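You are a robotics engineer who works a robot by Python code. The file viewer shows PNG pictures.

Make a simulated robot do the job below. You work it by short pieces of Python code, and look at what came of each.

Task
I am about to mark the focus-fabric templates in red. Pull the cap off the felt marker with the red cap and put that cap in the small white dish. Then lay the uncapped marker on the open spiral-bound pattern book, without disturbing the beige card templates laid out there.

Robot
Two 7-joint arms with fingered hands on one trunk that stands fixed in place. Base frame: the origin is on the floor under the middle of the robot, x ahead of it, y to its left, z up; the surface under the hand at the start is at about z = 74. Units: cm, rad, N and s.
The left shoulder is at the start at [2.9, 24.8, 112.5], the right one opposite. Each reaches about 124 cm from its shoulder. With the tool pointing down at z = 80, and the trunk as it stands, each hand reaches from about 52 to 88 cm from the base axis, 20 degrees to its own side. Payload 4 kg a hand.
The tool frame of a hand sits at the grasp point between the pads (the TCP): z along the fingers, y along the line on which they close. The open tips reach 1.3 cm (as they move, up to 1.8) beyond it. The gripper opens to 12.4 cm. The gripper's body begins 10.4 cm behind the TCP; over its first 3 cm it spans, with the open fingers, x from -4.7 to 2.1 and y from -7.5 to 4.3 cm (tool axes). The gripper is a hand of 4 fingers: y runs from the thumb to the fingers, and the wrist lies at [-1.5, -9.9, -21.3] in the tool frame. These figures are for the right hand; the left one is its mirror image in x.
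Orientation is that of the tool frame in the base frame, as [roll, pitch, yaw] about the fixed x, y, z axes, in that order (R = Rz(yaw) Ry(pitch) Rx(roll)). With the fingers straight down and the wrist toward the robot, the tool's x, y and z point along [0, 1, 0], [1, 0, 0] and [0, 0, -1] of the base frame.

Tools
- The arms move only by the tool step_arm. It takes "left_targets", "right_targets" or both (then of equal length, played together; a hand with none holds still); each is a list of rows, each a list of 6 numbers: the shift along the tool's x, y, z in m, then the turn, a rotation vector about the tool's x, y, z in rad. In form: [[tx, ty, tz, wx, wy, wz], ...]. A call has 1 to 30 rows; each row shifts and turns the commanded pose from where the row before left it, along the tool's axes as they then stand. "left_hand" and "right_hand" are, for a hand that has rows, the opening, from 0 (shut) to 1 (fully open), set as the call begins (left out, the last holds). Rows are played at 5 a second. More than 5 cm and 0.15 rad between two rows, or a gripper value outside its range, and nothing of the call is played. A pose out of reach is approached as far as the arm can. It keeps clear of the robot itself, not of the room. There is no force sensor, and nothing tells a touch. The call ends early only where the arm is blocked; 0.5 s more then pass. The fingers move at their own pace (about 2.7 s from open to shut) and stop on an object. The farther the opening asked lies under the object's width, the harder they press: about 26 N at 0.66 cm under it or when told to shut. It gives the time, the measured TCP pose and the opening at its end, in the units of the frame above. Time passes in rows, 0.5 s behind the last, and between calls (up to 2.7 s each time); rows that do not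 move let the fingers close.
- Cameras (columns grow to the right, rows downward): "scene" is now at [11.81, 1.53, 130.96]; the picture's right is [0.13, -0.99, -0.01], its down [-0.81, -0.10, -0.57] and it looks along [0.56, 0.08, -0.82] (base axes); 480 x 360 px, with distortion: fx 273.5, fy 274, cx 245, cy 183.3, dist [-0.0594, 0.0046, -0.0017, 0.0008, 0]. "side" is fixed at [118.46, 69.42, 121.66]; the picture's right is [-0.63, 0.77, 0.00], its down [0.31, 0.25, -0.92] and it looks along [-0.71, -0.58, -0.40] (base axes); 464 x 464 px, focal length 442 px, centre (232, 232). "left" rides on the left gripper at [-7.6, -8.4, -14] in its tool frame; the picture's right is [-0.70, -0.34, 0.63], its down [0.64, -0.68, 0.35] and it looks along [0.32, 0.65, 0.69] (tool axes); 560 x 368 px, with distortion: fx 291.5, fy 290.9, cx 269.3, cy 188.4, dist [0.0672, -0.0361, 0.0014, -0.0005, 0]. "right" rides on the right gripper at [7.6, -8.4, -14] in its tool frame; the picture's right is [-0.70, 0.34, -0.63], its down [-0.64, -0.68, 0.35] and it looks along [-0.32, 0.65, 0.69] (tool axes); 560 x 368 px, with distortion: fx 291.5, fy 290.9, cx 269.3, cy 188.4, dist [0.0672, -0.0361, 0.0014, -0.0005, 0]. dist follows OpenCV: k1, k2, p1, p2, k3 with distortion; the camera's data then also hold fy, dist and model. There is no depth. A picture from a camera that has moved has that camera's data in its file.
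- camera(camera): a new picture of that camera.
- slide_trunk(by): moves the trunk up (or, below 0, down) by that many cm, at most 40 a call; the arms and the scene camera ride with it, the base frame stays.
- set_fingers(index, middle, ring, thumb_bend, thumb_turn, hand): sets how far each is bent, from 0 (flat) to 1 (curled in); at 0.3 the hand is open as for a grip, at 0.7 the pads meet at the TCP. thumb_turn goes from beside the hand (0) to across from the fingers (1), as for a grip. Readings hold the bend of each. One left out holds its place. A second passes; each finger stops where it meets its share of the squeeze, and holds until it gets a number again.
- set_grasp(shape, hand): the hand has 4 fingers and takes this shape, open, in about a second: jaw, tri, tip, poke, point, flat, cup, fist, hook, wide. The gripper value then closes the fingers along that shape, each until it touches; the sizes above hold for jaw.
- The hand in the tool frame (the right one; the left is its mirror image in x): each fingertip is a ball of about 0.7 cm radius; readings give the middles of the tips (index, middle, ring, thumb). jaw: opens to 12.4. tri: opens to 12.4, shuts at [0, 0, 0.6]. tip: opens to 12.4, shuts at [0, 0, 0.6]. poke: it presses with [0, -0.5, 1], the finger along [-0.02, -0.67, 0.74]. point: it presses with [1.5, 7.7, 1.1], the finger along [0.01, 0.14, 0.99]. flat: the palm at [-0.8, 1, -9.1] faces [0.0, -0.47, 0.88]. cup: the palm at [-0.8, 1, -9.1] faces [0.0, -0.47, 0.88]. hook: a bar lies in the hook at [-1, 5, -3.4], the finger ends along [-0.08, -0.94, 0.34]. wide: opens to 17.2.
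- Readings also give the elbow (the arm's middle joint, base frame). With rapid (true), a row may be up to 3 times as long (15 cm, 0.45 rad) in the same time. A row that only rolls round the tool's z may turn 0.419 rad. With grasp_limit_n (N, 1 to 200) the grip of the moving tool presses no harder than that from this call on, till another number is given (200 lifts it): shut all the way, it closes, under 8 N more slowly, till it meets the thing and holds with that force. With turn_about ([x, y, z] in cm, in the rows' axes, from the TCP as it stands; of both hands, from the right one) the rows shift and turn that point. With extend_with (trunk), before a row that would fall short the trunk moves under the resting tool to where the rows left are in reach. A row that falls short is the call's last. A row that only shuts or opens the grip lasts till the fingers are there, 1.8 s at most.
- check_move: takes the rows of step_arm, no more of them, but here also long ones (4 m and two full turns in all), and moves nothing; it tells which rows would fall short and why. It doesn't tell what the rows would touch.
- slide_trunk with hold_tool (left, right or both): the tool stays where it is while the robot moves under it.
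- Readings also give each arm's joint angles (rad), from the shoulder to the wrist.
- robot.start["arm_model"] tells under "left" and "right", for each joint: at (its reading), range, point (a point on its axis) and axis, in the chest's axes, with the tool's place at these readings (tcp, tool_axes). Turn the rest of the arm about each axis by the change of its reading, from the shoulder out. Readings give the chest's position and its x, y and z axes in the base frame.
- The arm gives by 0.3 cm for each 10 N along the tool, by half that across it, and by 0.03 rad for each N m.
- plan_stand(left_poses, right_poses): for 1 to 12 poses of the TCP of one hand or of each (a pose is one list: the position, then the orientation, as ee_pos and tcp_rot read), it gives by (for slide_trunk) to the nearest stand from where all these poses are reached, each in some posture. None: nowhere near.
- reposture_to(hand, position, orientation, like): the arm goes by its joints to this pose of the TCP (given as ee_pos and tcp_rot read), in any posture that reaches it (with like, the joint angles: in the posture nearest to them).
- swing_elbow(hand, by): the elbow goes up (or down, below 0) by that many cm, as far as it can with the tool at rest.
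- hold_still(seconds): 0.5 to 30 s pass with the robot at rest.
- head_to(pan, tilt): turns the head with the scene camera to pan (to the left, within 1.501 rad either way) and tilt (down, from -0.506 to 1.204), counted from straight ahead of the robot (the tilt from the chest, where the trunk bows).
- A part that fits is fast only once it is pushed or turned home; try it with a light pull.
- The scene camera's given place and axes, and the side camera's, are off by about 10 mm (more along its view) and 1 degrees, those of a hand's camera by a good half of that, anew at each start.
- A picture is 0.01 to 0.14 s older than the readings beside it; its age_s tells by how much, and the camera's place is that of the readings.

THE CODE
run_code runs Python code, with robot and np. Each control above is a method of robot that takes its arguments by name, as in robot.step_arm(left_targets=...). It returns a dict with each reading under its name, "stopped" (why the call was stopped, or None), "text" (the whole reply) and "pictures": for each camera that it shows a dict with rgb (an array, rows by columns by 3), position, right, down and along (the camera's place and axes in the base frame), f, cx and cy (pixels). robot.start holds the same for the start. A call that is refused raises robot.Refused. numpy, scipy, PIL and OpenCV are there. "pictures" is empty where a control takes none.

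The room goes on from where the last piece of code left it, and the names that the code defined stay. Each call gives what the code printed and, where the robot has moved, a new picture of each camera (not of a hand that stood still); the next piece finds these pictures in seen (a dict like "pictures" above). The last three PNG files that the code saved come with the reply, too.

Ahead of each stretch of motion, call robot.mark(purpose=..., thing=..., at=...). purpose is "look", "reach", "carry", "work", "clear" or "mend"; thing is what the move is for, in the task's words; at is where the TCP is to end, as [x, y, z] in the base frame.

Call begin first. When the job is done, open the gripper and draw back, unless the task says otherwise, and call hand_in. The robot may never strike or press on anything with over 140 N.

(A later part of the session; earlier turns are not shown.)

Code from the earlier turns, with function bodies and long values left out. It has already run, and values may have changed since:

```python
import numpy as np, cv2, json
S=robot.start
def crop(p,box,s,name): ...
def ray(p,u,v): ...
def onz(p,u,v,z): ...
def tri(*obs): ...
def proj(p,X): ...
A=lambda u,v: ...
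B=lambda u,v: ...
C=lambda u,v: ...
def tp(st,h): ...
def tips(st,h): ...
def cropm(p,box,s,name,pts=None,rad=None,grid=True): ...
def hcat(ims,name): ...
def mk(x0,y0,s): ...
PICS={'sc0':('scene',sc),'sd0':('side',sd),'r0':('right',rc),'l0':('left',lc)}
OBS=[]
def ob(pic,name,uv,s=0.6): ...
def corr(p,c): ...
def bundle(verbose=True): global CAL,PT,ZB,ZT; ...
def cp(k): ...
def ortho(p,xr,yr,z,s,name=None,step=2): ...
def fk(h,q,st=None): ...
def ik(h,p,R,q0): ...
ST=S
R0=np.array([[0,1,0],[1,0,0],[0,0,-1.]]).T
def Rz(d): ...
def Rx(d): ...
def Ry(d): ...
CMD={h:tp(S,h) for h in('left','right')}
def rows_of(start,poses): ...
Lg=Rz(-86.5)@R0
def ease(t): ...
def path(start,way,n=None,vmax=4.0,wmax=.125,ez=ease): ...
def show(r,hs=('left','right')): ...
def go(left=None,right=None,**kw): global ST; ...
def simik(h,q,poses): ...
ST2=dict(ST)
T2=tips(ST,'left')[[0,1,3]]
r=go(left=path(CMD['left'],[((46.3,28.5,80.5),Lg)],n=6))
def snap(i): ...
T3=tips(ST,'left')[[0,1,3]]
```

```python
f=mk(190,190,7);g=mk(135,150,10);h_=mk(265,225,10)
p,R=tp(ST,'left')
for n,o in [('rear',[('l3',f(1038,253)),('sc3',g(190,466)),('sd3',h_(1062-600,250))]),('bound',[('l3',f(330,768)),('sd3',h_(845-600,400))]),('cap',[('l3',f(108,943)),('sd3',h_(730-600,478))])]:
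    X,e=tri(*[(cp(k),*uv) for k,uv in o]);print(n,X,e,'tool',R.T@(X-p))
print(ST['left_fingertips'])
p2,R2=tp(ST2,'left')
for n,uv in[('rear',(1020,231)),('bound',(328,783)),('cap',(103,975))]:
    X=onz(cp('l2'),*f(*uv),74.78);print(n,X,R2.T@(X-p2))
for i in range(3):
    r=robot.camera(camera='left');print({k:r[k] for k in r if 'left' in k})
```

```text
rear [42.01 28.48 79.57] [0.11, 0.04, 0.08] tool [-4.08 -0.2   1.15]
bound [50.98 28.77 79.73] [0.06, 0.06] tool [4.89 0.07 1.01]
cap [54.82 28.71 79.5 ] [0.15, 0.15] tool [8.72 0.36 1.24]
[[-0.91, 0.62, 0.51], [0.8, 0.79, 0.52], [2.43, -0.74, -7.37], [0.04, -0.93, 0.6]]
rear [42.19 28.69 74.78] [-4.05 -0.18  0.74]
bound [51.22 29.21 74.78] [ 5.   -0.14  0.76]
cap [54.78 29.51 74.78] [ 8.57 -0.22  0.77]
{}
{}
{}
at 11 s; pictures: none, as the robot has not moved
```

```python
def redblobs(p,box=None):
    a=p['rgb'].astype(float);m=(a[...,0]-1.5*a[...,1]-20).clip(0,25)/25
    n,lab,stt,c=cv2.connectedComponentsWithStats((m>.5).astype('u1'));out=[]
    for i in range(1,n):
        if stt[i,4]>25 and (box is None or (box[0]<c[i][0]<box[2] and box[1]<c[i][1]<box[3])): out.append((c[i].round(2),int(stt[i,4])))
    return out
print(redblobs(PICS['l2'][1],(200,200,360,340)));print(redblobs(PICS['l3'][1],(200,200,360,340)))
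r=robot.hold_still(seconds=1.0);ST={**ST,**r};show(r,['left'])
print(redblobs(robot.camera(camera='left')['pictures']['left'],(200,200,360,340)))
```

```text
[(array([334.75, 222.57]), 109), (array([218.66, 315.82]), 626)]
[(array([337.79, 225.48]), 114), (array([219.15, 311.74]), 593)]
t 11.6 stopped None chest [-0.57, 0.26, 112.57]
left [46.09 28.55 80.7 ] err [-0.21  0.05  0.2 ] [-0.08 -0.12  0.05] gap 0.12 elbow [12.66, 65.39, 81.18] q [0.286, 0.899, -0.147, 2.32, 1.532, -1.562, -0.656]
   tips [[-0.84, 0.75, 0.5], [1.02, 0.86, 0.58], [2.47, -0.69, -7.72], [-0.02, -0.88, 0.65]] bend [0.7, 0.69, 1.0, 0.69, 1.0]
[(array([337.73, 225.49]), 113), (array([217.8 , 311.96]), 607)]
at 12 s; pictures: scene, side
```

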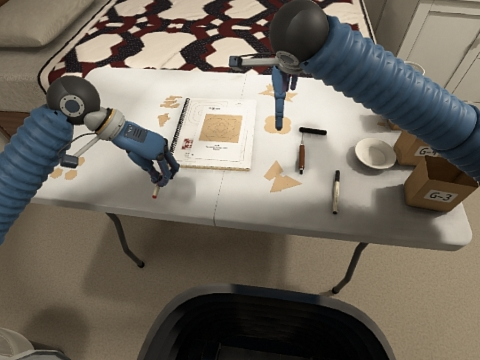

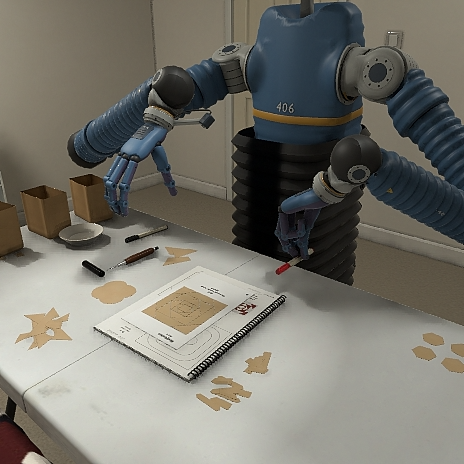

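```python
pl=robot.camera(camera='left')['pictures']['left'];PICS['l4']=('left',pl);snap(4);PICS['l4']=('left',pl)
a=PICS['l3'][1]['rgb'];b=pl['rgb']
d=(128+3*(b.astype(int)-a.astype(int))).clip(0,255).astype('u1')
hcat([cropm({'rgb':b},(190,190,350,345),4,None),cropm({'rgb':d},(190,190,350,345),4,None)],'a.png')
def shift(a,b,box):
    x0,y0,x1,y1=box;A_=cv2.cvtColor(a,cv2.COLOR_RGB2GRAY).astype('f4');B_=cv2.cvtColor(b,cv2.COLOR_RGB2GRAY).astype('f4')
    w=np.array([[1,0,x0],[0,1,y0]],'f4')
    _,w=cv2.findTransformECC(A_[y0:y1,x0:x1].copy(),B_,w,cv2.MOTION_TRANSLATION,(3,100,1e-6),None,1);return w[:,2]-[x0,y0]
for n,bx in[('rear',(326,214,350,238)),('cap',(198,305,222,333)),('bound',(226,290,246,310)),('thumb',(280,268,305,292)),('index',(278,228,302,252))]: print(n,shift(a,b,bx))
```

```text
rear [-0.05 -0.11]
cap [-1.7  0.4]
bound [-0.84 -0.09]
thumb [-0.68 -1.1 ]
index [ 0.89 -0.92]
at 12 s; pictures: a.png
```

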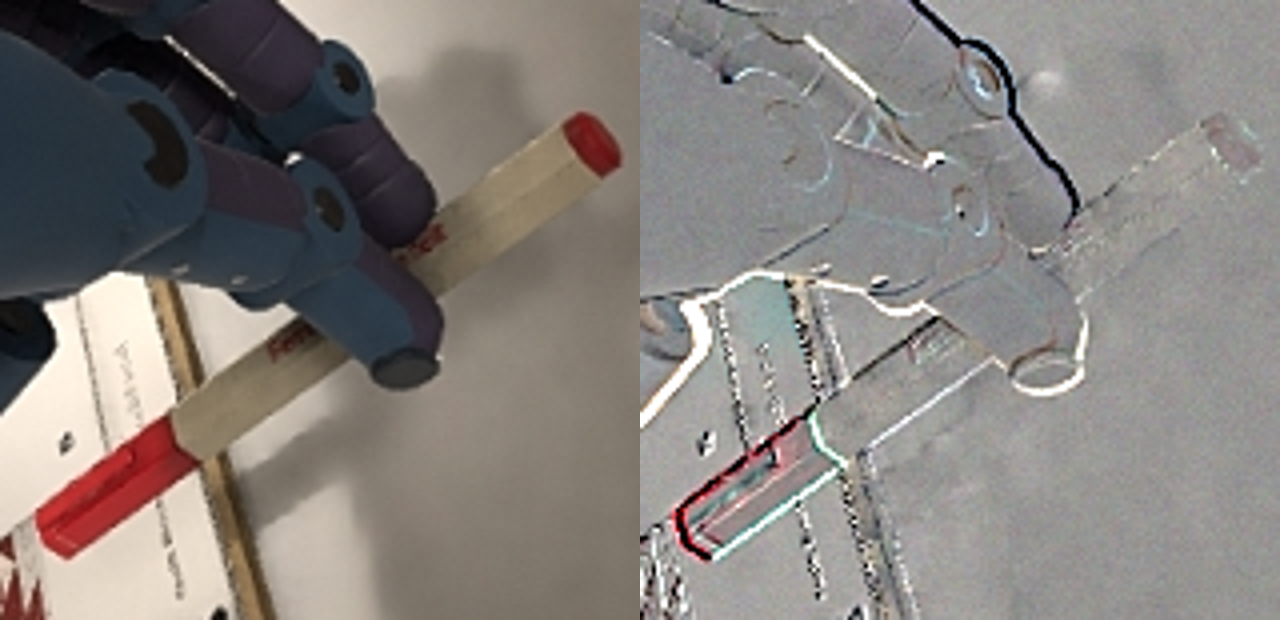

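```python
r=robot.hold_still(seconds=1.0);ST={**ST,**r};show(r,['left'])
pl=robot.camera(camera='left')['pictures']['left'];a=PICS['l4'][1]['rgb'];b=pl['rgb']
for n,bx in[('rear',(326,214,350,238)),('cap',(198,305,222,333)),('bound',(226,290,246,310)),('thumb',(280,268,305,292)),('index',(278,228,302,252))]: print(n,shift(a,b,bx))
PICS['l5']=('left',pl);ST5=dict(ST)
```

```text
t 12.6 stopped None chest [-0.57, 0.26, 112.57]
left [46.09 28.55 80.7 ] err [-0.21  0.05  0.2 ] [-0.08 -0.12  0.05] gap 0.05 elbow [12.66, 65.39, 81.18] q [0.286, 0.899, -0.147, 2.32, 1.532, -1.562, -0.656]
   tips [[-0.8, 0.73, 0.5], [0.86, 0.81, 0.52], [2.41, -0.55, -8.01], [0.03, -0.79, 0.62]] bend [0.7, 0.69, 1.0, 0.7, 1.0]
rear [-0.52 -1.57]
cap [0.5 1.1]
bound [0.56 0.58]
thumb [-0.53 -1.48]
index [-1.75  0.54]
at 13 s; pictures: scene, side
```

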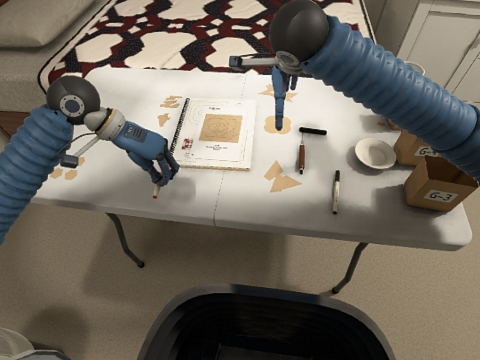

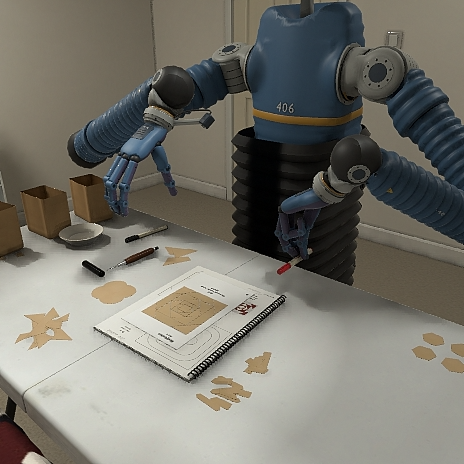

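```python
snap(5);PICS['l5']=('left',pl)
hcat([cropm(cp(k),(270,232,320,282),8,None) for k in('sd3','sd4','sd5')],'a.png')
hcat([cropm(cp(k),(140,158,185,205),9,None) for k in('sc3','sc4','sc5')],'b.png')
cropm(cp('l5'),(190,190,350,345),7,'c.png',tips(ST,'left')[[0,1,3]],.7)
for k in('4','5'):
    print(k,'sd cap',shift(PICS['sd3'][1]['rgb'],PICS['sd'+k][1]['rgb'],(273,260,293,278)),'sd rear',shift(PICS['sd3'][1]['rgb'],PICS['sd'+k][1]['rgb'],(307,245,317,257)),'sc rear',shift(PICS['sc3'][1]['rgb'],PICS['sc'+k][1]['rgb'],(148,188,162,202)))
```

```text
4 sd cap [-0.58 -0.16] sd rear [-0.05  0.54] sc rear [0.37 0.16]
5 sd cap [0.28 0.03] sd rear [-0.7   0.32] sc rear [0.69 0.3 ]
at 13 s; pictures: a.png, b.png, c.png
```

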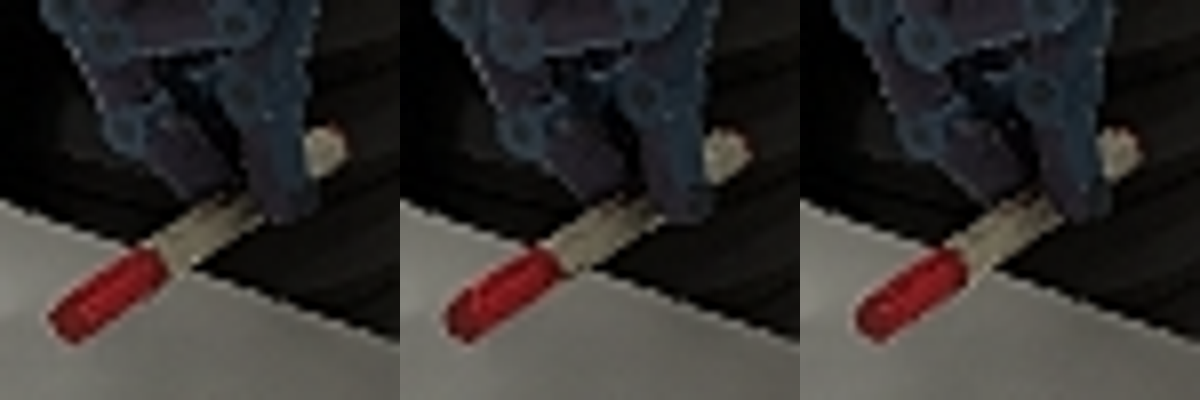

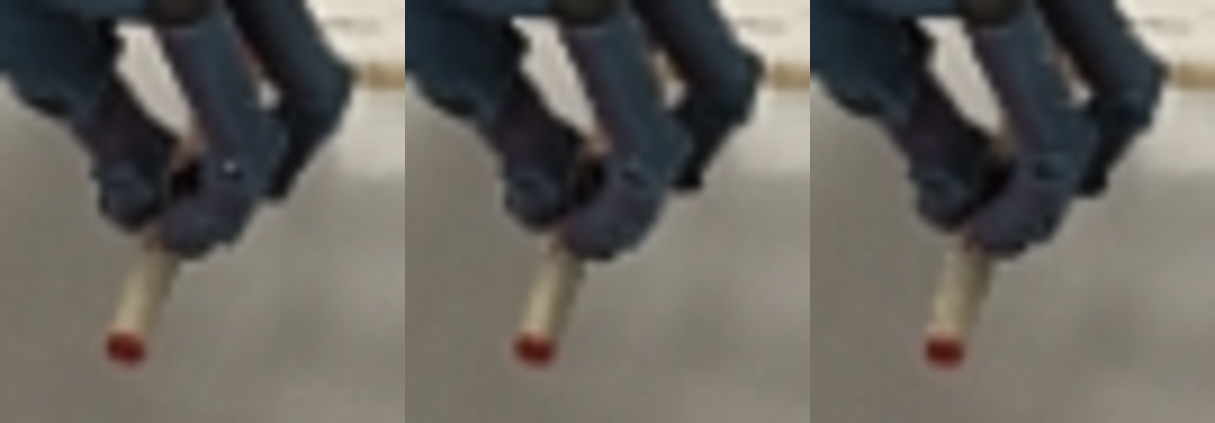

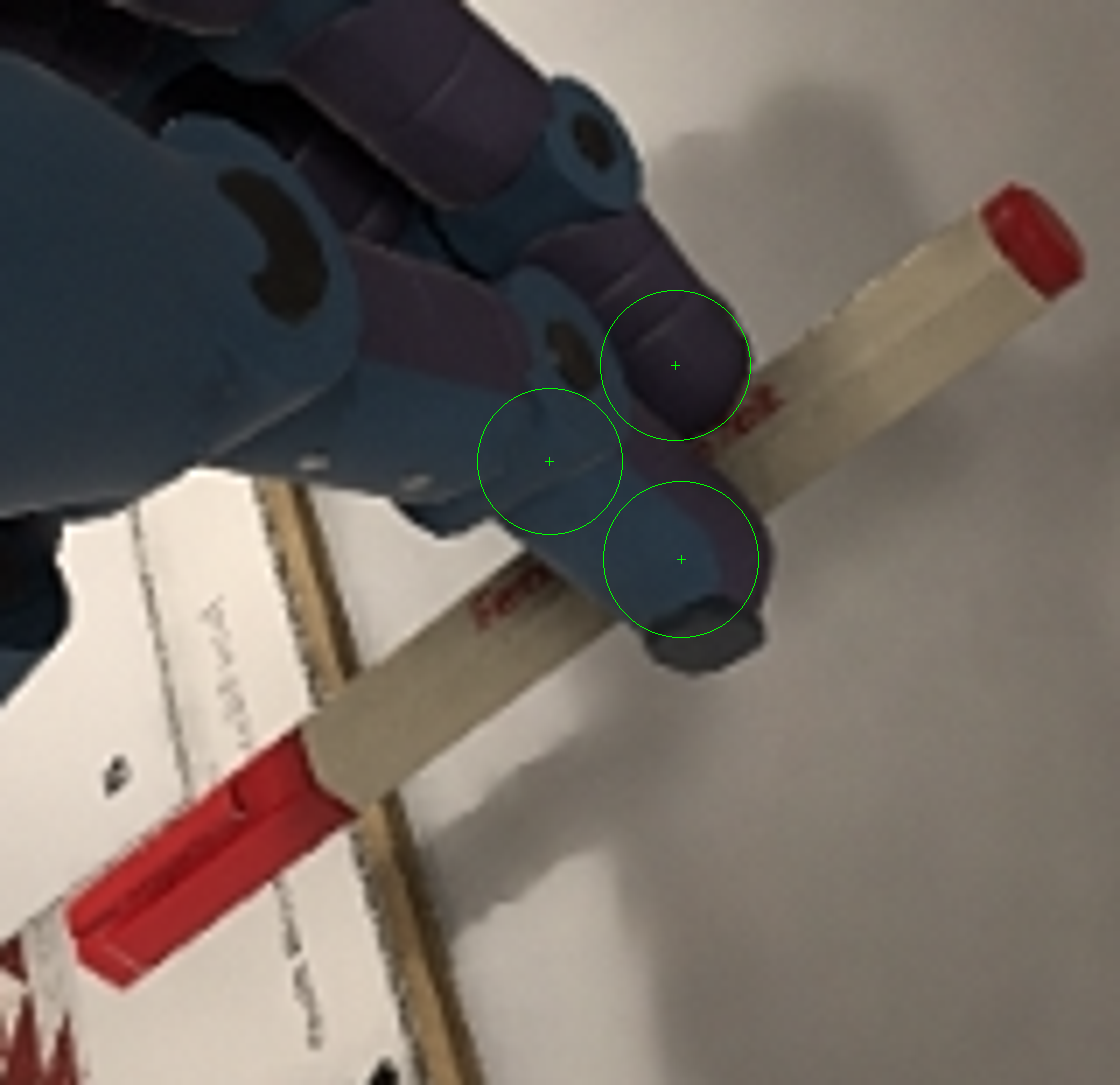

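```python
robot.mark(purpose='mend',thing='felt marker with the red cap',at=[46.1,28.6,75.3])
r=go(left=path(CMD['left'],[((46.1,28.6,75.8),Lg)],n=6))
r=go(left=[CMD['left']],left_hand=0.2)
```

```text
t 14.3 stopped None chest [-0.64, 0.27, 112.61]
left [45.9  28.62 75.88] err [-0.2   0.02  0.08] [-0.08 -0.12  0.05] gap 0.02 elbow [10.17, 64.74, 79.72] q [0.208, 0.888, -0.159, 2.293, 1.471, -1.515, -0.728]
   tips [[-0.87, 0.4, 0.46], [0.87, -0.03, 0.33], [2.31, -0.83, -7.6], [0.02, -0.2, 0.62]] bend [0.7, 0.72, 0.99, 0.71, 1.0]
t 15.3 stopped None chest [-0.63, 0.27, 112.61]
left [45.91 28.63 75.89] err [-0.19  0.03  0.09] [-0.08 -0.12  0.05] gap 2.39 elbow [10.17, 64.74, 79.72] q [0.208, 0.888, -0.159, 2.293, 1.47, -1.513, -0.728]
   tips [[-0.91, 1.9, 0.51], [0.9, 2.01, 0.55], [2.47, -0.9, -6.72], [-0.06, -2.02, 0.76]] bend [0.62, 0.62, 0.95, 0.62, 1.0]
at 15 s; pictures: scene, left, side
```

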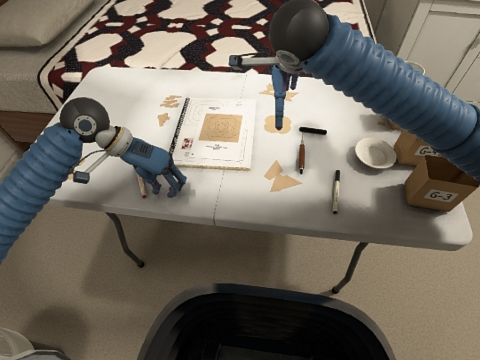

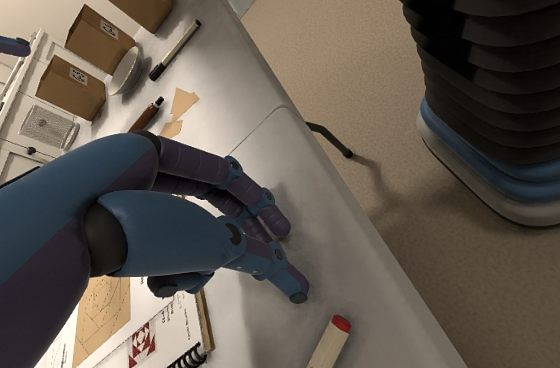

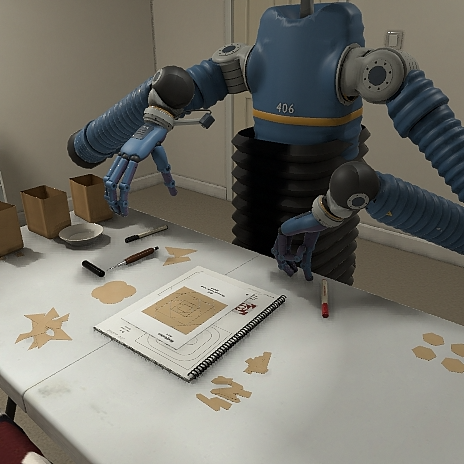

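```python
snap(6)
hcat([cropm(cp('sc6'),(115,150,185,215),9,None),cropm(cp('sd6'),(295,265,355,330),9,None)],'a.png')
cropm(cp('l6'),(240,190,400,368),6,'b.png',tips(ST,'left')[[0,1,3]],.7)
hcat([ortho(cp(k),(40,58),(30,46),74.7,26,None,2) for k in('sc6','sd6','l6')],'c.png')
```

```text
at 15 s; pictures: a.png, b.png, c.png
```

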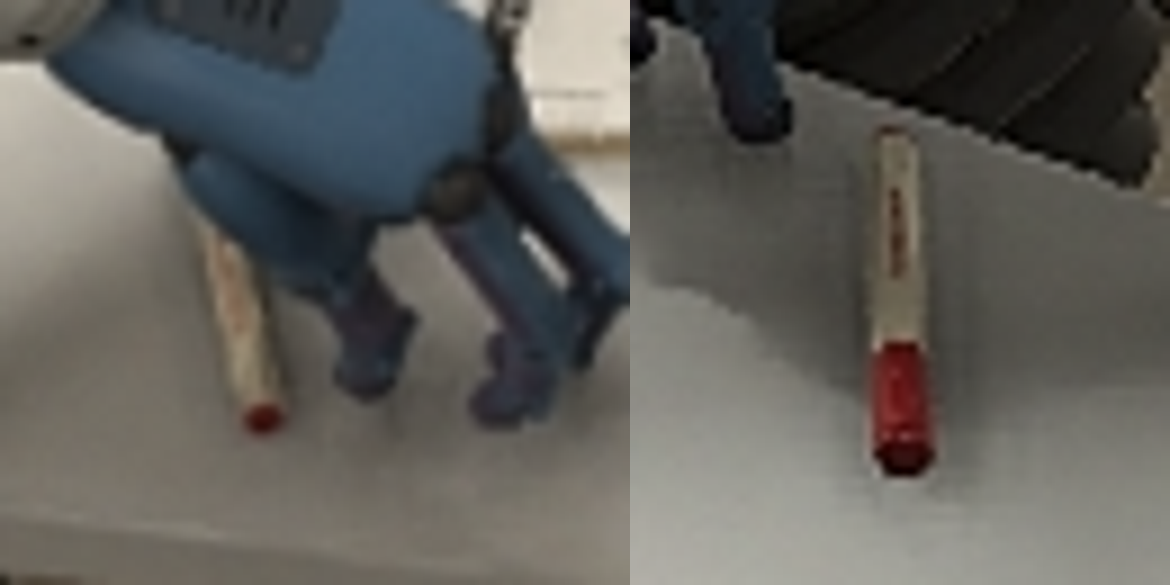

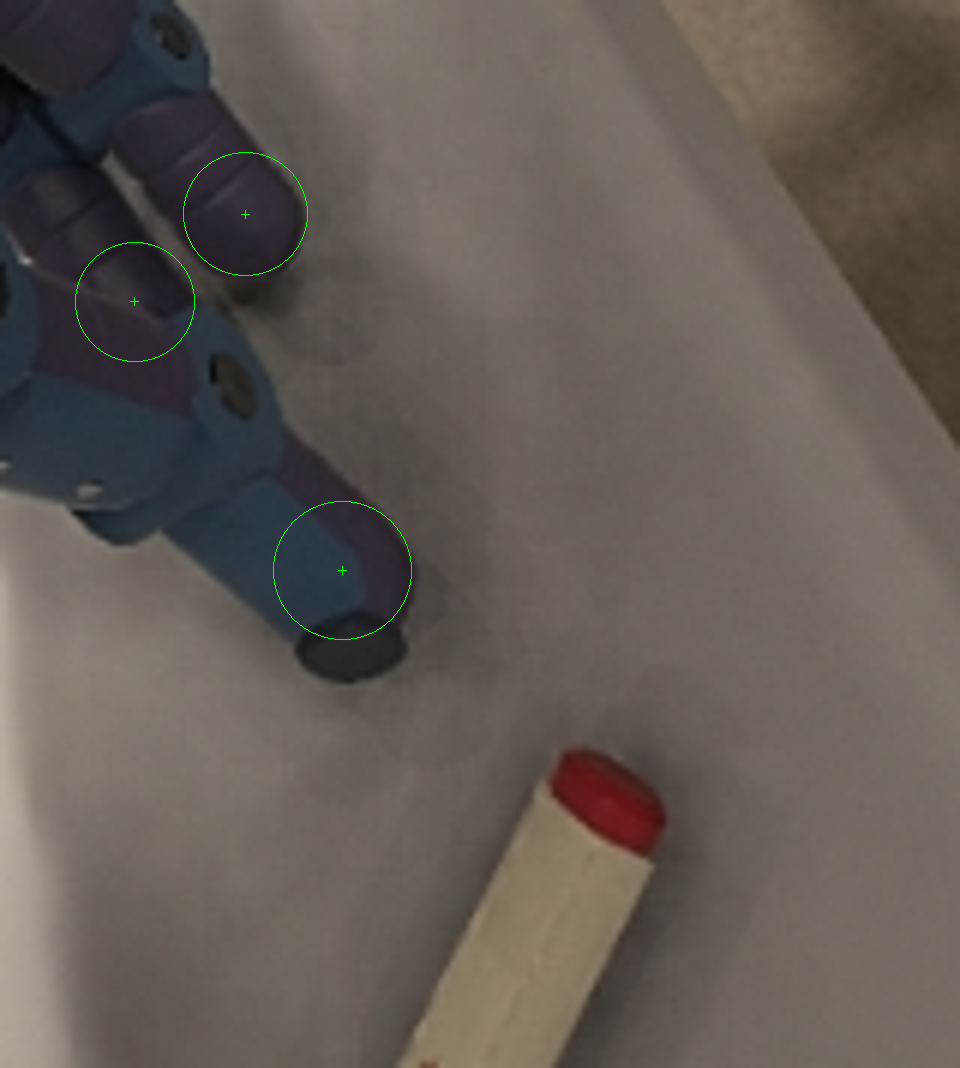

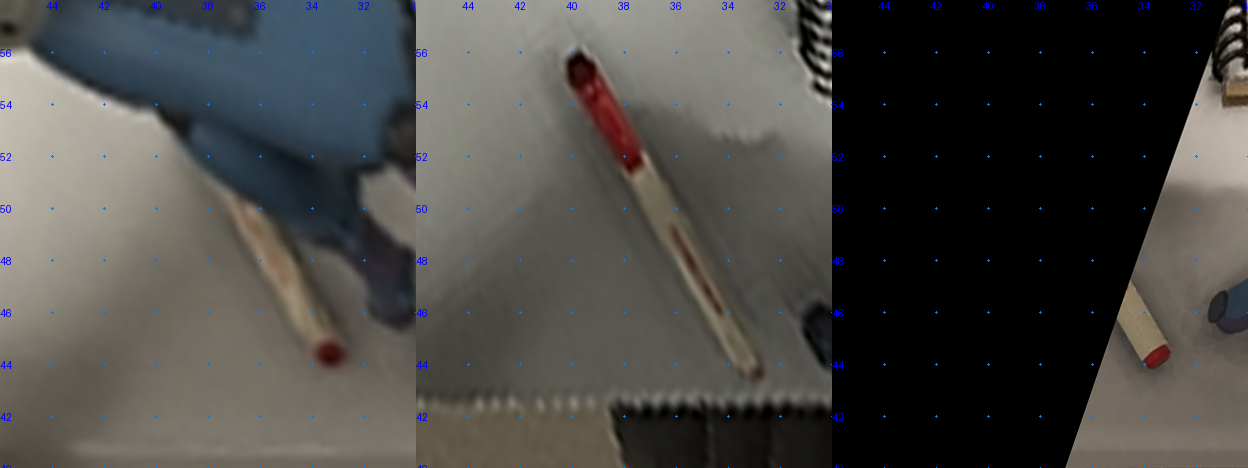

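```python
f=mk(240,190,6);g=mk(115,150,9);h_=mk(295,265,9)
rear,e=tri((cp('l6'),*f(607,803)),(cp('sc6'),*g(263,417)));print(rear,e)
cape=onz(cp('sd6'),*h_(904-630,455),74.72);print(cape,np.linalg.norm(cape-rear),np.degrees(np.arctan2(*(cape-rear)[1::-1])))
yaw=29.5;u=np.array([np.cos(np.radians(yaw)),np.sin(np.radians(yaw)),0])
G=rear+4.4*u;print(G)
Lg2=Rz(yaw)@Rx(5)@Rz(-90)@R0;print(Lg2)
robot.mark(purpose='mend',thing='felt marker with the red cap',at=[G[0],G[1],75.25])
p0=CMD['left'][0]
P=path(CMD['left'],[(p0+[.2,.6,2.6],Rz(3)@Lg),((G[0]+.1,G[1],78.3),Lg2)],n=9)
r=go(left=P)
```

```text
[44.47 33.46 74.53] [0.09, 0.09]
[55.21 39.64 74.72] 12.396681407464595 29.926515876405126
[48.3  35.63 74.53]
[[ 0.87  0.49 -0.04]
 [ 0.49 -0.87  0.08]
 [ 0.   -0.09 -1.  ]]
t 17.4 stopped None chest [-0.73, 0.24, 112.68]
left [48.35 35.63 78.28] err [-0.05  0.   -0.02] [0.16 0.22 0.24] gap 2.41 elbow [7.88, 67.32, 82.68] q [0.136, 0.956, -0.01, 2.302, 1.318, -1.478, -0.37]
   tips [[-0.91, 1.9, 0.51], [0.9, 2.01, 0.55], [2.47, -0.9, -6.72], [-0.06, -2.02, 0.76]] bend [0.62, 0.62, 0.95, 0.62, 1.0]
at 17 s; pictures: scene, left, side
```

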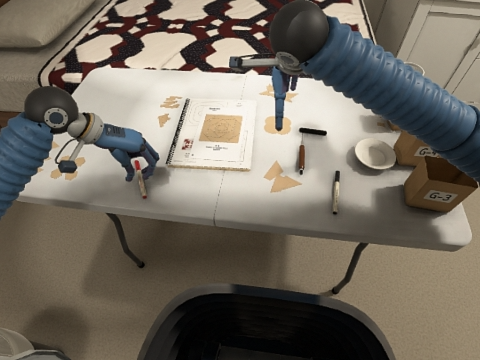

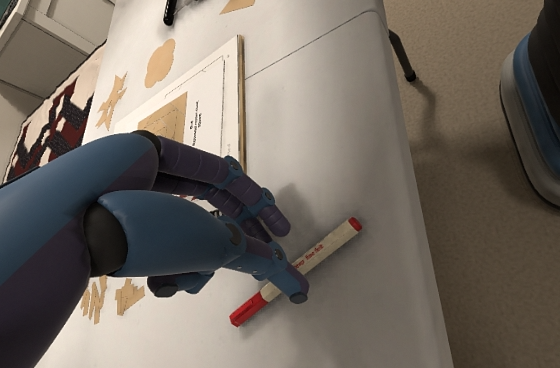

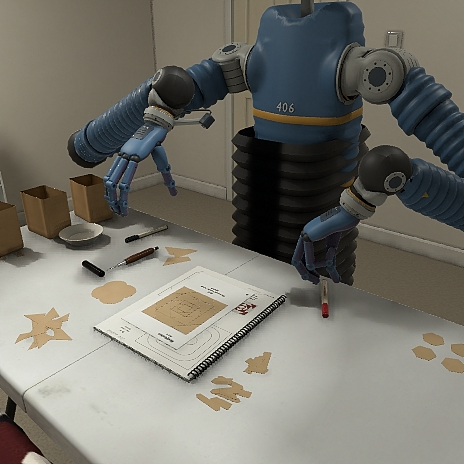

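```python
snap(7)
cropm(cp('l7'),(215,195,375,340),7,'a.png',tips(ST,'left')[[0,1,3]],.7)
cropm(cp('l7'),(70,0,280,130),5,'b.png',np.array([PT[k] for k in('bk_nr','bk_fr','B_nr','B_fr','T_tri1','T_star1','T_star2','T_star3','blk1')]))
hcat([cropm(cp('sc7'),(115,150,175,210),9,None,tips(ST,'left')[[0,1,3]],.7),cropm(cp('l7'),(70,265,160,335),8,None,np.array([PT[k] for k in('T_a','T_b','T_c','T_d')]))],'c.png')
```

```text
at 17 s; pictures: a.png, b.png, c.png
```

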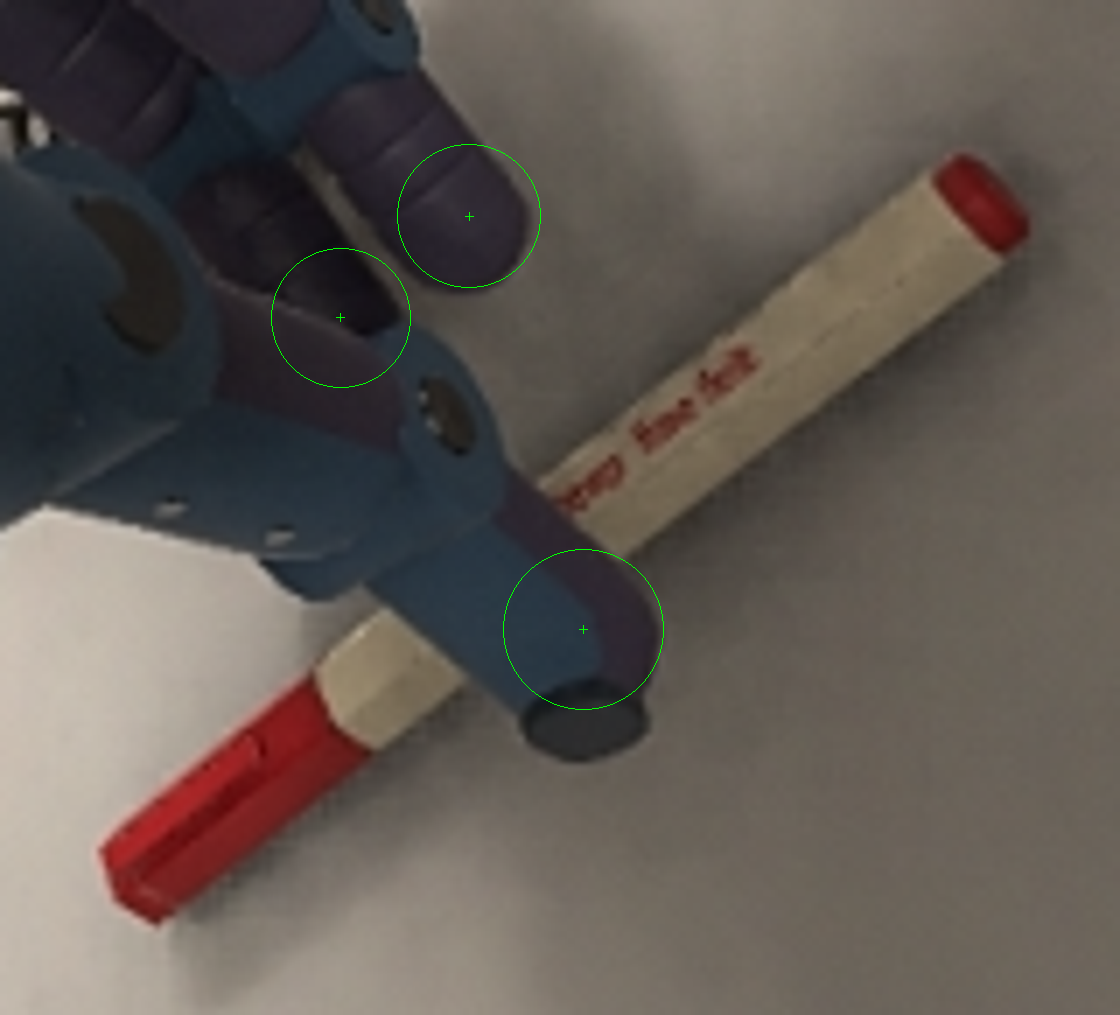

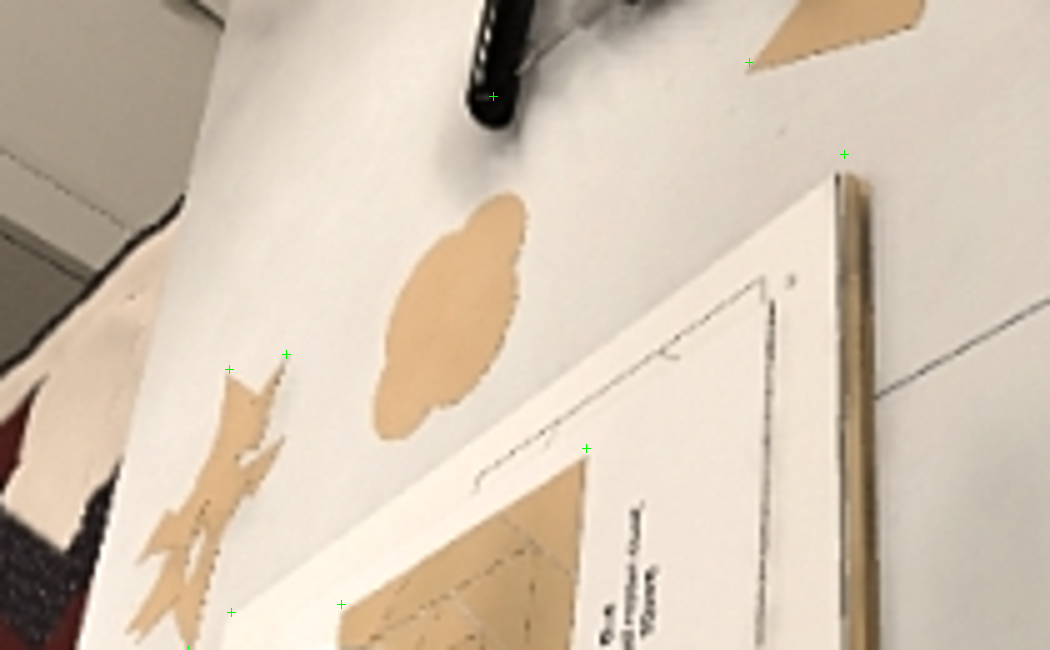

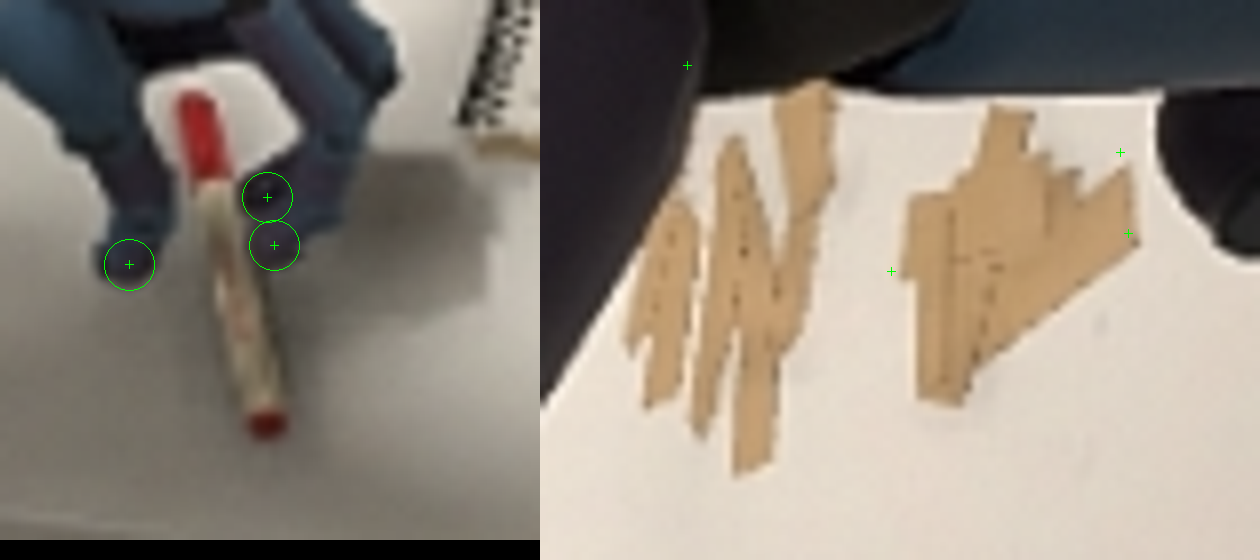

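```python
f=mk(215,195,7);T7=tips(ST,'left')[[0,1,3]]
ob('l7','n_rear',f(982,203),.6);ob('l7','n_bound',f(347,713),.8);ob('l7','n_cap',f(131,886),.8);ob('l7',T7[0],f(463,225),1);ob('l7',T7[2],f(582,640),1.5)
f=mk(240,190,6);ob('l6','n_rear',f(607,803),.6)
f=mk(115,150,9);ob('sc6','n_rear',f(263,417),.6);ob('sc7','n_rear',f(267,422),.6);ob('sc7','n_bound',f(213,182),.8);ob('sc7','n_cap',f(192,97),1);ob('sc7',T7[2],f(126,258),.8);ob('sc7',T7[0],f(272,243),.8)
T6=tips(ST6,'left')[[0,1,3]];ob('sc6',T6[2],f(366,371),.7);ob('sc6',T6[0],f(500,400),.7)
f=mk(295,265,9);ob('sd6','n_cap',f(904-630,455),.6);ob('sd6',T6[2],f(752-630,112),.8)
f=mk(70,0,5)
for n,q in[('T_tri1',(747,73)),('B_nr',(587,456)),('B_fr',(341,611)),('T_star2',(228,375)),('T_star3',(287,359)),('blk1',(491,103))]: ob('l7',n,f(*q),.8)
f=mk(70,265,8)
for n,q in[('T_a',(1130-540,165)),('T_b',(1138-540,241)),('T_c',(901-540,279))]: ob('l7',n,f(*q),.8)
bundle()
```

```text
big l0 [71.36 58.59 95.46] [-2.14  0.53]
big l1 [45.22 26.13 81.96] [2.19 1.01]
big l1 [46.87 26.13 81.96] [2.24 0.5 ]
big sc0 redpic [  3.47 -10.25]
rms 0.8643036339909209 zt 74.06993638959496 zb 74.99546755021865 sd [0.08 0.08]
scene [-0.59 -1.04 -0.73] [-0.16 -0.63  0.2 ]
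side [ 0.44  0.03 -0.63] [-0.42 -0.35 -0.17]
left [ 0.31 -0.29 -1.  ] [0.03 0.09 0.4 ]
right [ 0.38 -0.57 -0.84] [-0.37  0.1  -0.24]
B_fl [75.96 24.27 74.99]
B_fr [76.28 12.88 75.  ]
B_nl [64.5  23.93 75.  ]
B_nr [64.88 12.61 74.99]
T_a [70.08 36.56 74.06]
T_b [69.55 37.62 74.07]
T_c [75.79 38.04 74.06]
T_d [84.12 34.54 74.07]
T_star1 [88.65  9.46 74.07]
T_star2 [90.45 -4.12 74.07]
T_star3 [85.51 -2.21 74.1 ]
T_tri1 [60.65  1.27 74.06]
T_tri2 [53.47 -5.9  74.09]
T_tri3 [49.88  2.09 74.06]
bk_fr [84.55  9.7  74.59]
bk_nr [56.34  7.96 74.64]
blk1 [72.42 -5.23 74.78]
bm_bound [ 54.7  -14.5   74.77]
bm_rear [ 45.66 -13.61  74.76]
frame_fl [81.76 30.58 74.8 ]
frame_fr [82.54 18.71 74.81]
m_bound [51.21 29.   74.88]
m_cap [54.72 29.2  74.79]
m_rear [42.14 28.46 74.8 ]
n_bound [52.4  38.03 74.44]
n_cap [55.29 39.81 74.75]
n_rear [44.46 33.44 74.46]
redpic [64.78 28.09 74.93]
sheet_fl [79.61 25.8  74.87]
sheet_nl [57.79 25.39 75.06]
at 17 s; pictures: none, as the robot has not moved
```

```python
OBS[:]=[o for o in OBS if not(o[0]=='sc0' and isinstance(o[1],str) and o[1]=='redpic')]
Lg2=Rz(29.8)@Rx(5)@Rz(-90)@R0
robot.mark(purpose='mend',thing='felt marker with the red cap',at=[48.35,35.6,75.2])
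r=go(left=path(CMD['left'],[((48.36,35.6,75.2),Lg2)],n=5))
b=robot.camera(camera='left')['pictures']['left'];a=PICS['l7'][1]['rgb']
for n,bx in[('thumb',(286,290,312,306)),('thumbjoint',(270,245,288,265)),('index',(262,205,290,236)),('indexjoint',(258,186,276,204))]: print(n,shift(a,b,bx))
```

```text
t 18.6 stopped None chest [-0.75, 0.23, 112.73]
left [48.2  35.71 75.41] err [-0.16  0.11  0.21] [ 0.17  0.09 -0.24] gap 2.42 elbow [6.71, 66.64, 81.45] q [0.091, 0.934, -0.021, 2.283, 1.276, -1.449, -0.41]
   tips [[-0.91, 1.9, 0.51], [0.9, 2.01, 0.55], [2.47, -0.9, -6.72], [-0.06, -2.02, 0.76]] bend [0.62, 0.62, 0.95, 0.62, 1.0]
Traceback (most recent call last):
  File "code26", line 7, in <module>
    for n,bx in[('thumb',(286,290,312,306)),('thumbjoint',(270,245,288,265)),('index',(262,205,290,236)),('indexjoint',(258,186,276,204))]: print(n,shift(a,b,bx))
                                                                                                                                                    ~~~~~^^^^^^^^
  File "code18", line 7, in shift
    x0,y0,x1,y1=box;A_=cv2.cvtColor(a,cv2.COLOR_RGB2GRAY).astype('f4');B_=cv2.cvtColor(b,cv2.COLOR_RGB2GRAY).astype('f4')
                                                                          ~~~~~~~~~~~~^^^^^^^^^^^^^^^^^^^^^^
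cv2.error: OpenCV(4.12.0) :-1: error: (-5:Bad argument) in function 'cvtColor'
> Overload resolution failed:
>  - src is not a numpy array, neither a scalar
>  - Expected Ptr<cv::UMat> for argument 'src'
at 19 s; pictures: scene, left, side
```

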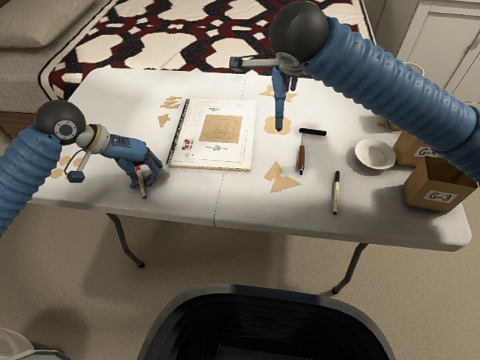

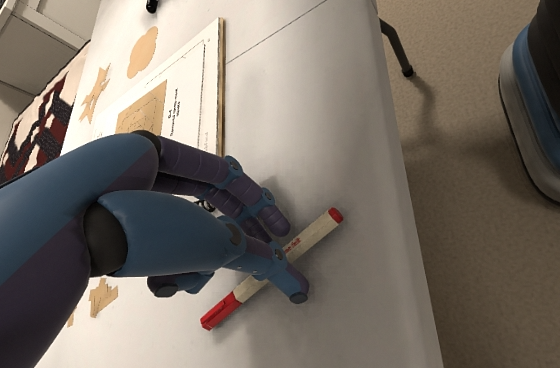

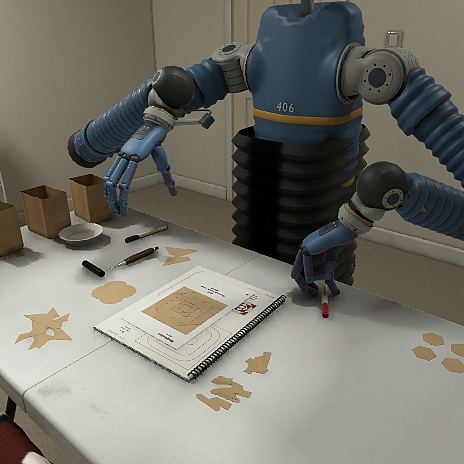

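```python
snap(8);b=seen['left']['rgb'];a=PICS['l7'][1]['rgb']
for n,bx in[('thumb',(292,295,306,304)),('thumbjoint',(272,247,286,262)),('index',(264,208,286,232)),('indexjoint',(258,186,276,204))]:
    try: print(n,shift(a,b,bx))
    except Exception as e: print(n,'fail')
d=(128+3*(b.astype(int)-a.astype(int))).clip(0,255).astype('u1')
hcat([cropm(cp('l8'),(190,180,350,340),4,None,tips(ST,'left')[[0,1,3]],.7),cropm({'rgb':d},(190,180,350,340),4,None)],'a.png')
hcat([cropm(cp('sc8'),(115,155,175,210),10,None),cropm(cp('sd8'),(290,265,350,325),10,None)],'b.png')
print(tips(ST,'left'))
print(fk('left',ST['left_joint angles'])[0],fk('left',ST7['left_joint angles'],ST7)[0]-ST7['left_ee_pos'],fk('left',ST['left_joint angles'])[0]-ST['left_ee_pos'])
```

```text
thumb [0.08 0.01]
thumbjoint [-0.11 -0.1 ]
index [-0.24 -0.04]
indexjoint [-0.08  0.07]
[[48.32 33.66 74.73]
 [49.95 34.46 74.68]
 [50.21 37.18 82.18]
 [47.12 37.49 74.84]]
[47.8  35.41 75.9 ] [-0.45 -0.23  0.66] [-0.4  -0.3   0.49]
at 19 s; pictures: a.png, b.png
```

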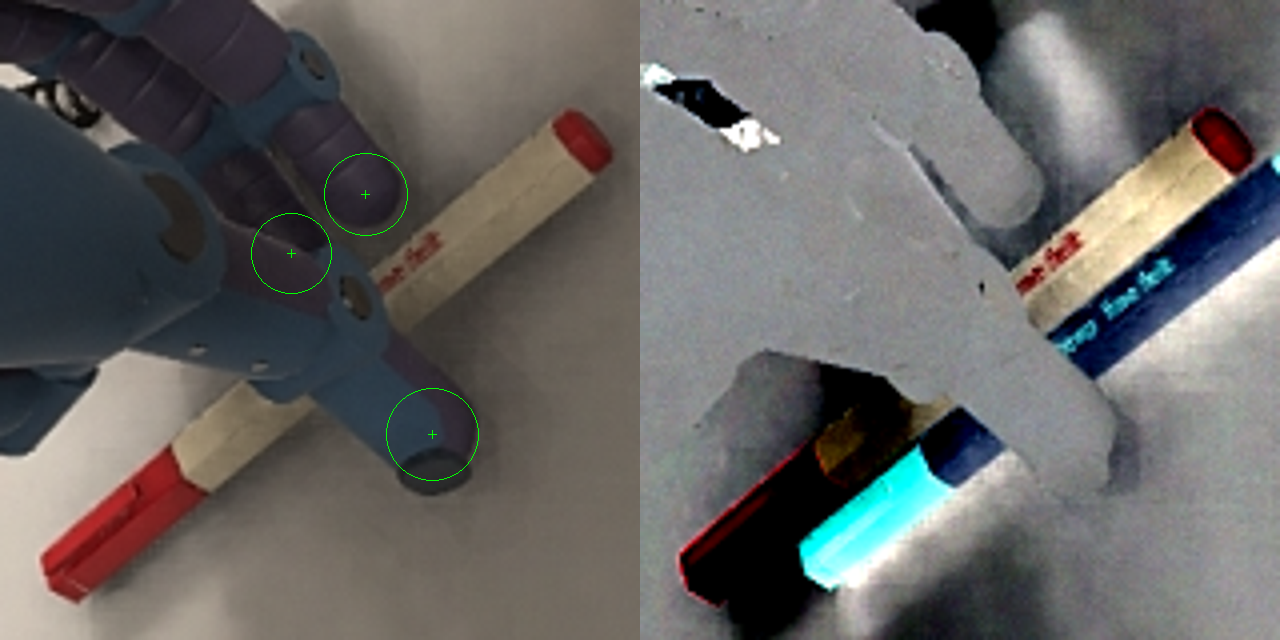

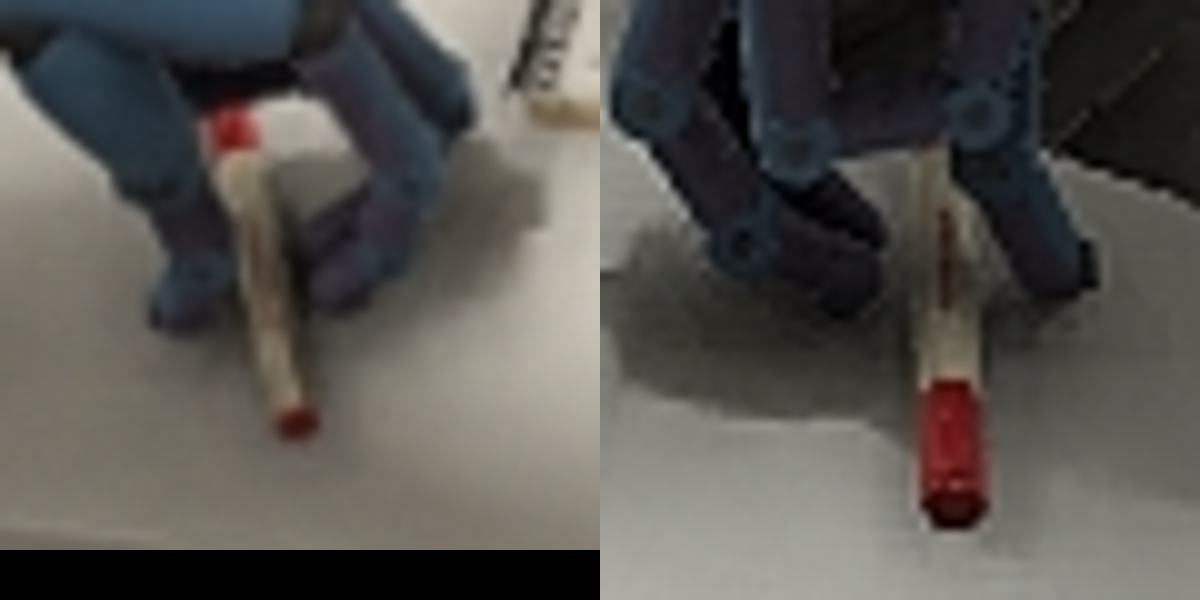

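```python
r=go(left=[CMD['left']],left_hand=0.0,grasp_limit_n=12)
```

```text
t 19.7 stopped None chest [-0.76, 0.21, 112.73]
left [48.21 35.61 75.44] err [-0.15  0.01  0.24] [ 0.17  0.09 -0.24] gap 0.78 elbow [6.71, 66.44, 81.47] q [0.093, 0.932, -0.023, 2.283, 1.274, -1.447, -0.408]
   tips [[-0.94, 1.01, 0.54], [0.88, 0.99, 0.51], [2.47, -0.9, -6.72], [-0.05, -1.32, 0.71]] bend [0.68, 0.68, 0.95, 0.67, 1.0]
at 20 s; pictures: scene, left, side
```

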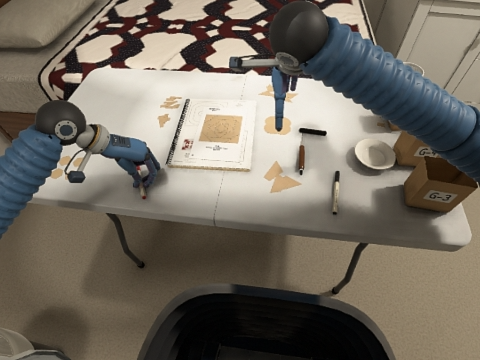

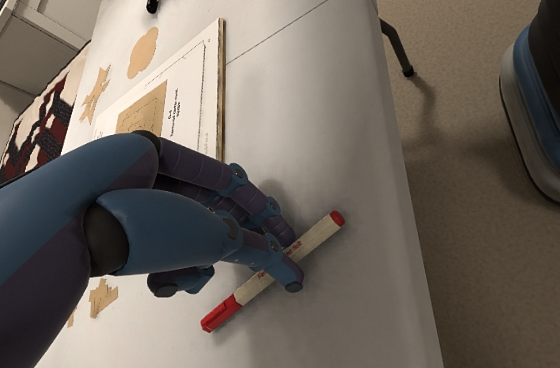

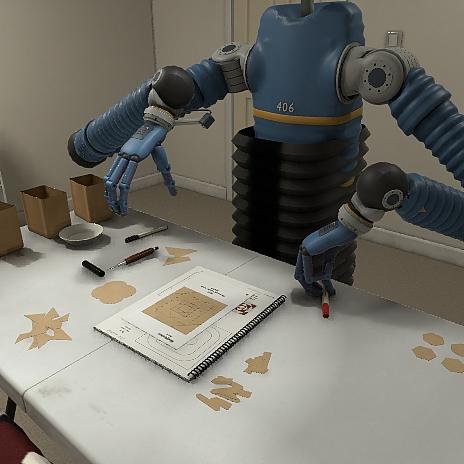

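```python
snap(9)
BOX=[((50,-40,74),(57.2,-31,85.4)),((61,-42,74),(70,-31.5,85.4))]
def dbox(X):
    return min(np.linalg.norm(np.maximum(np.maximum(np.array(a)-X,X-np.array(b)),0),axis=1).min() for a,b in BOX)
def armclear(h,qs):
    out=[]
    for q in qs:
        pts=fk(h,q)[2];e,w=pts[3],pts[5];X=np.vstack([np.linspace(pts[1],e,15),np.linspace(e,w,25)]);out.append(dbox(X))
    return np.round(out,1)
print('start clearance',armclear('right',[S['right_joint angles']]))
for yw,H in[(0,(50,14,82)),(-15,(50,16,82)),(0,(50,16,86))]:
    LH=Rz(yw)@Rx(-20)@Rz(-90)@R0;RH=Rz(yw)@Rx(27)@Ry(10)@Rz(90)@R0
    H=np.array(H,float);Cc=H+Rz(yw)@[6.85,0,0]
    PL=path(CMD['left'],[(CMD['left'][0]+[0,0,4],Lg2),(H,LH)]);ql=simik('left',ST['left_joint angles'],PL)
    PR=path(CMD['right'],[(Cc-7*RH[:,2],RH),(Cc,RH),(Cc+Rz(yw)@[5,0,0],RH)]);qr=simik('right',S['right_joint angles'],PR)
    RD=Rz(20)@Ry(0)@R0
    PD=path(PR[-1],[((64.4,-22,85),RD),((64.4,-24.5,76),RD)]);qd=simik('right',qr[-1],PD)
    print(yw,H,'L',ql[-1],fk('left',ql[-1])[2][3],'\n  R',qr[-1],fk('right',qr[-1])[2][3],RH[:,2],armclear('right',qr[::3]),'\n  D',qd[-1],fk('right',qd[-1])[2][3],armclear('right',qd[::2]))
```

```text
start clearance [8.3]
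0 [50. 14. 82.] L [ 0.39  0.63 -0.27  2.22  1.57 -1.44 -0.68] [18.62 54.75 73.1 ] 
  R [ 0.97  0.42 -1.    1.76  1.71 -0.99 -0.6 ] [ 41.75 -43.15  83.17] [-0.17  0.45 -0.88] [ 8.2  9.4 10.8 10.2  7.6  5.7  3.3  2. ] 
  D [ 0.92  1.01 -1.02  2.12  0.8  -1.16  0.7 ] [ 26.37 -67.37  93.63] [ 2.   4.   7.4 10.9 13.8 15.7 16.9 17.5 14.3 11.5]
-15 [50. 16. 82.] L [ 0.46  0.64 -0.3   2.12  1.75 -1.59 -0.88] [21.28 54.96 74.45] 
  R [ 0.99  0.52 -1.08  1.9   1.44 -0.77 -0.24] [ 40.47 -47.73  84.74] [-0.05  0.48 -0.88] [ 8.2  9.6 11.2 10.6  8.6  6.   4.2] 
  D [ 0.93  1.01 -1.03  2.12  0.81 -1.16  0.71] [ 26.42 -67.43  93.83] [ 4.2  6.6 10.1 13.5 15.9 17.2 16.8 12.9 11.2]
0 [50. 16. 86.] L [ 0.43  0.66 -0.22  2.24  1.64 -1.47 -0.64] [20.05 56.04 74.74] 
  R [ 1.02  0.38 -0.98  1.76  1.68 -1.02 -0.53] [ 43.5  -41.27  84.48] [-0.17  0.45 -0.88] [ 8.2  9.5 10.9 10.3  7.8  5.9  4.2  3.1] 
  D [ 0.92  1.01 -1.01  2.12  0.8  -1.16  0.7 ] [ 26.33 -67.32  93.49] [ 3.   4.8  7.9 11.4 14.2 16.  17.  17.4 14.2 11.5]
at 20 s; pictures: none, as the robot has not moved
```

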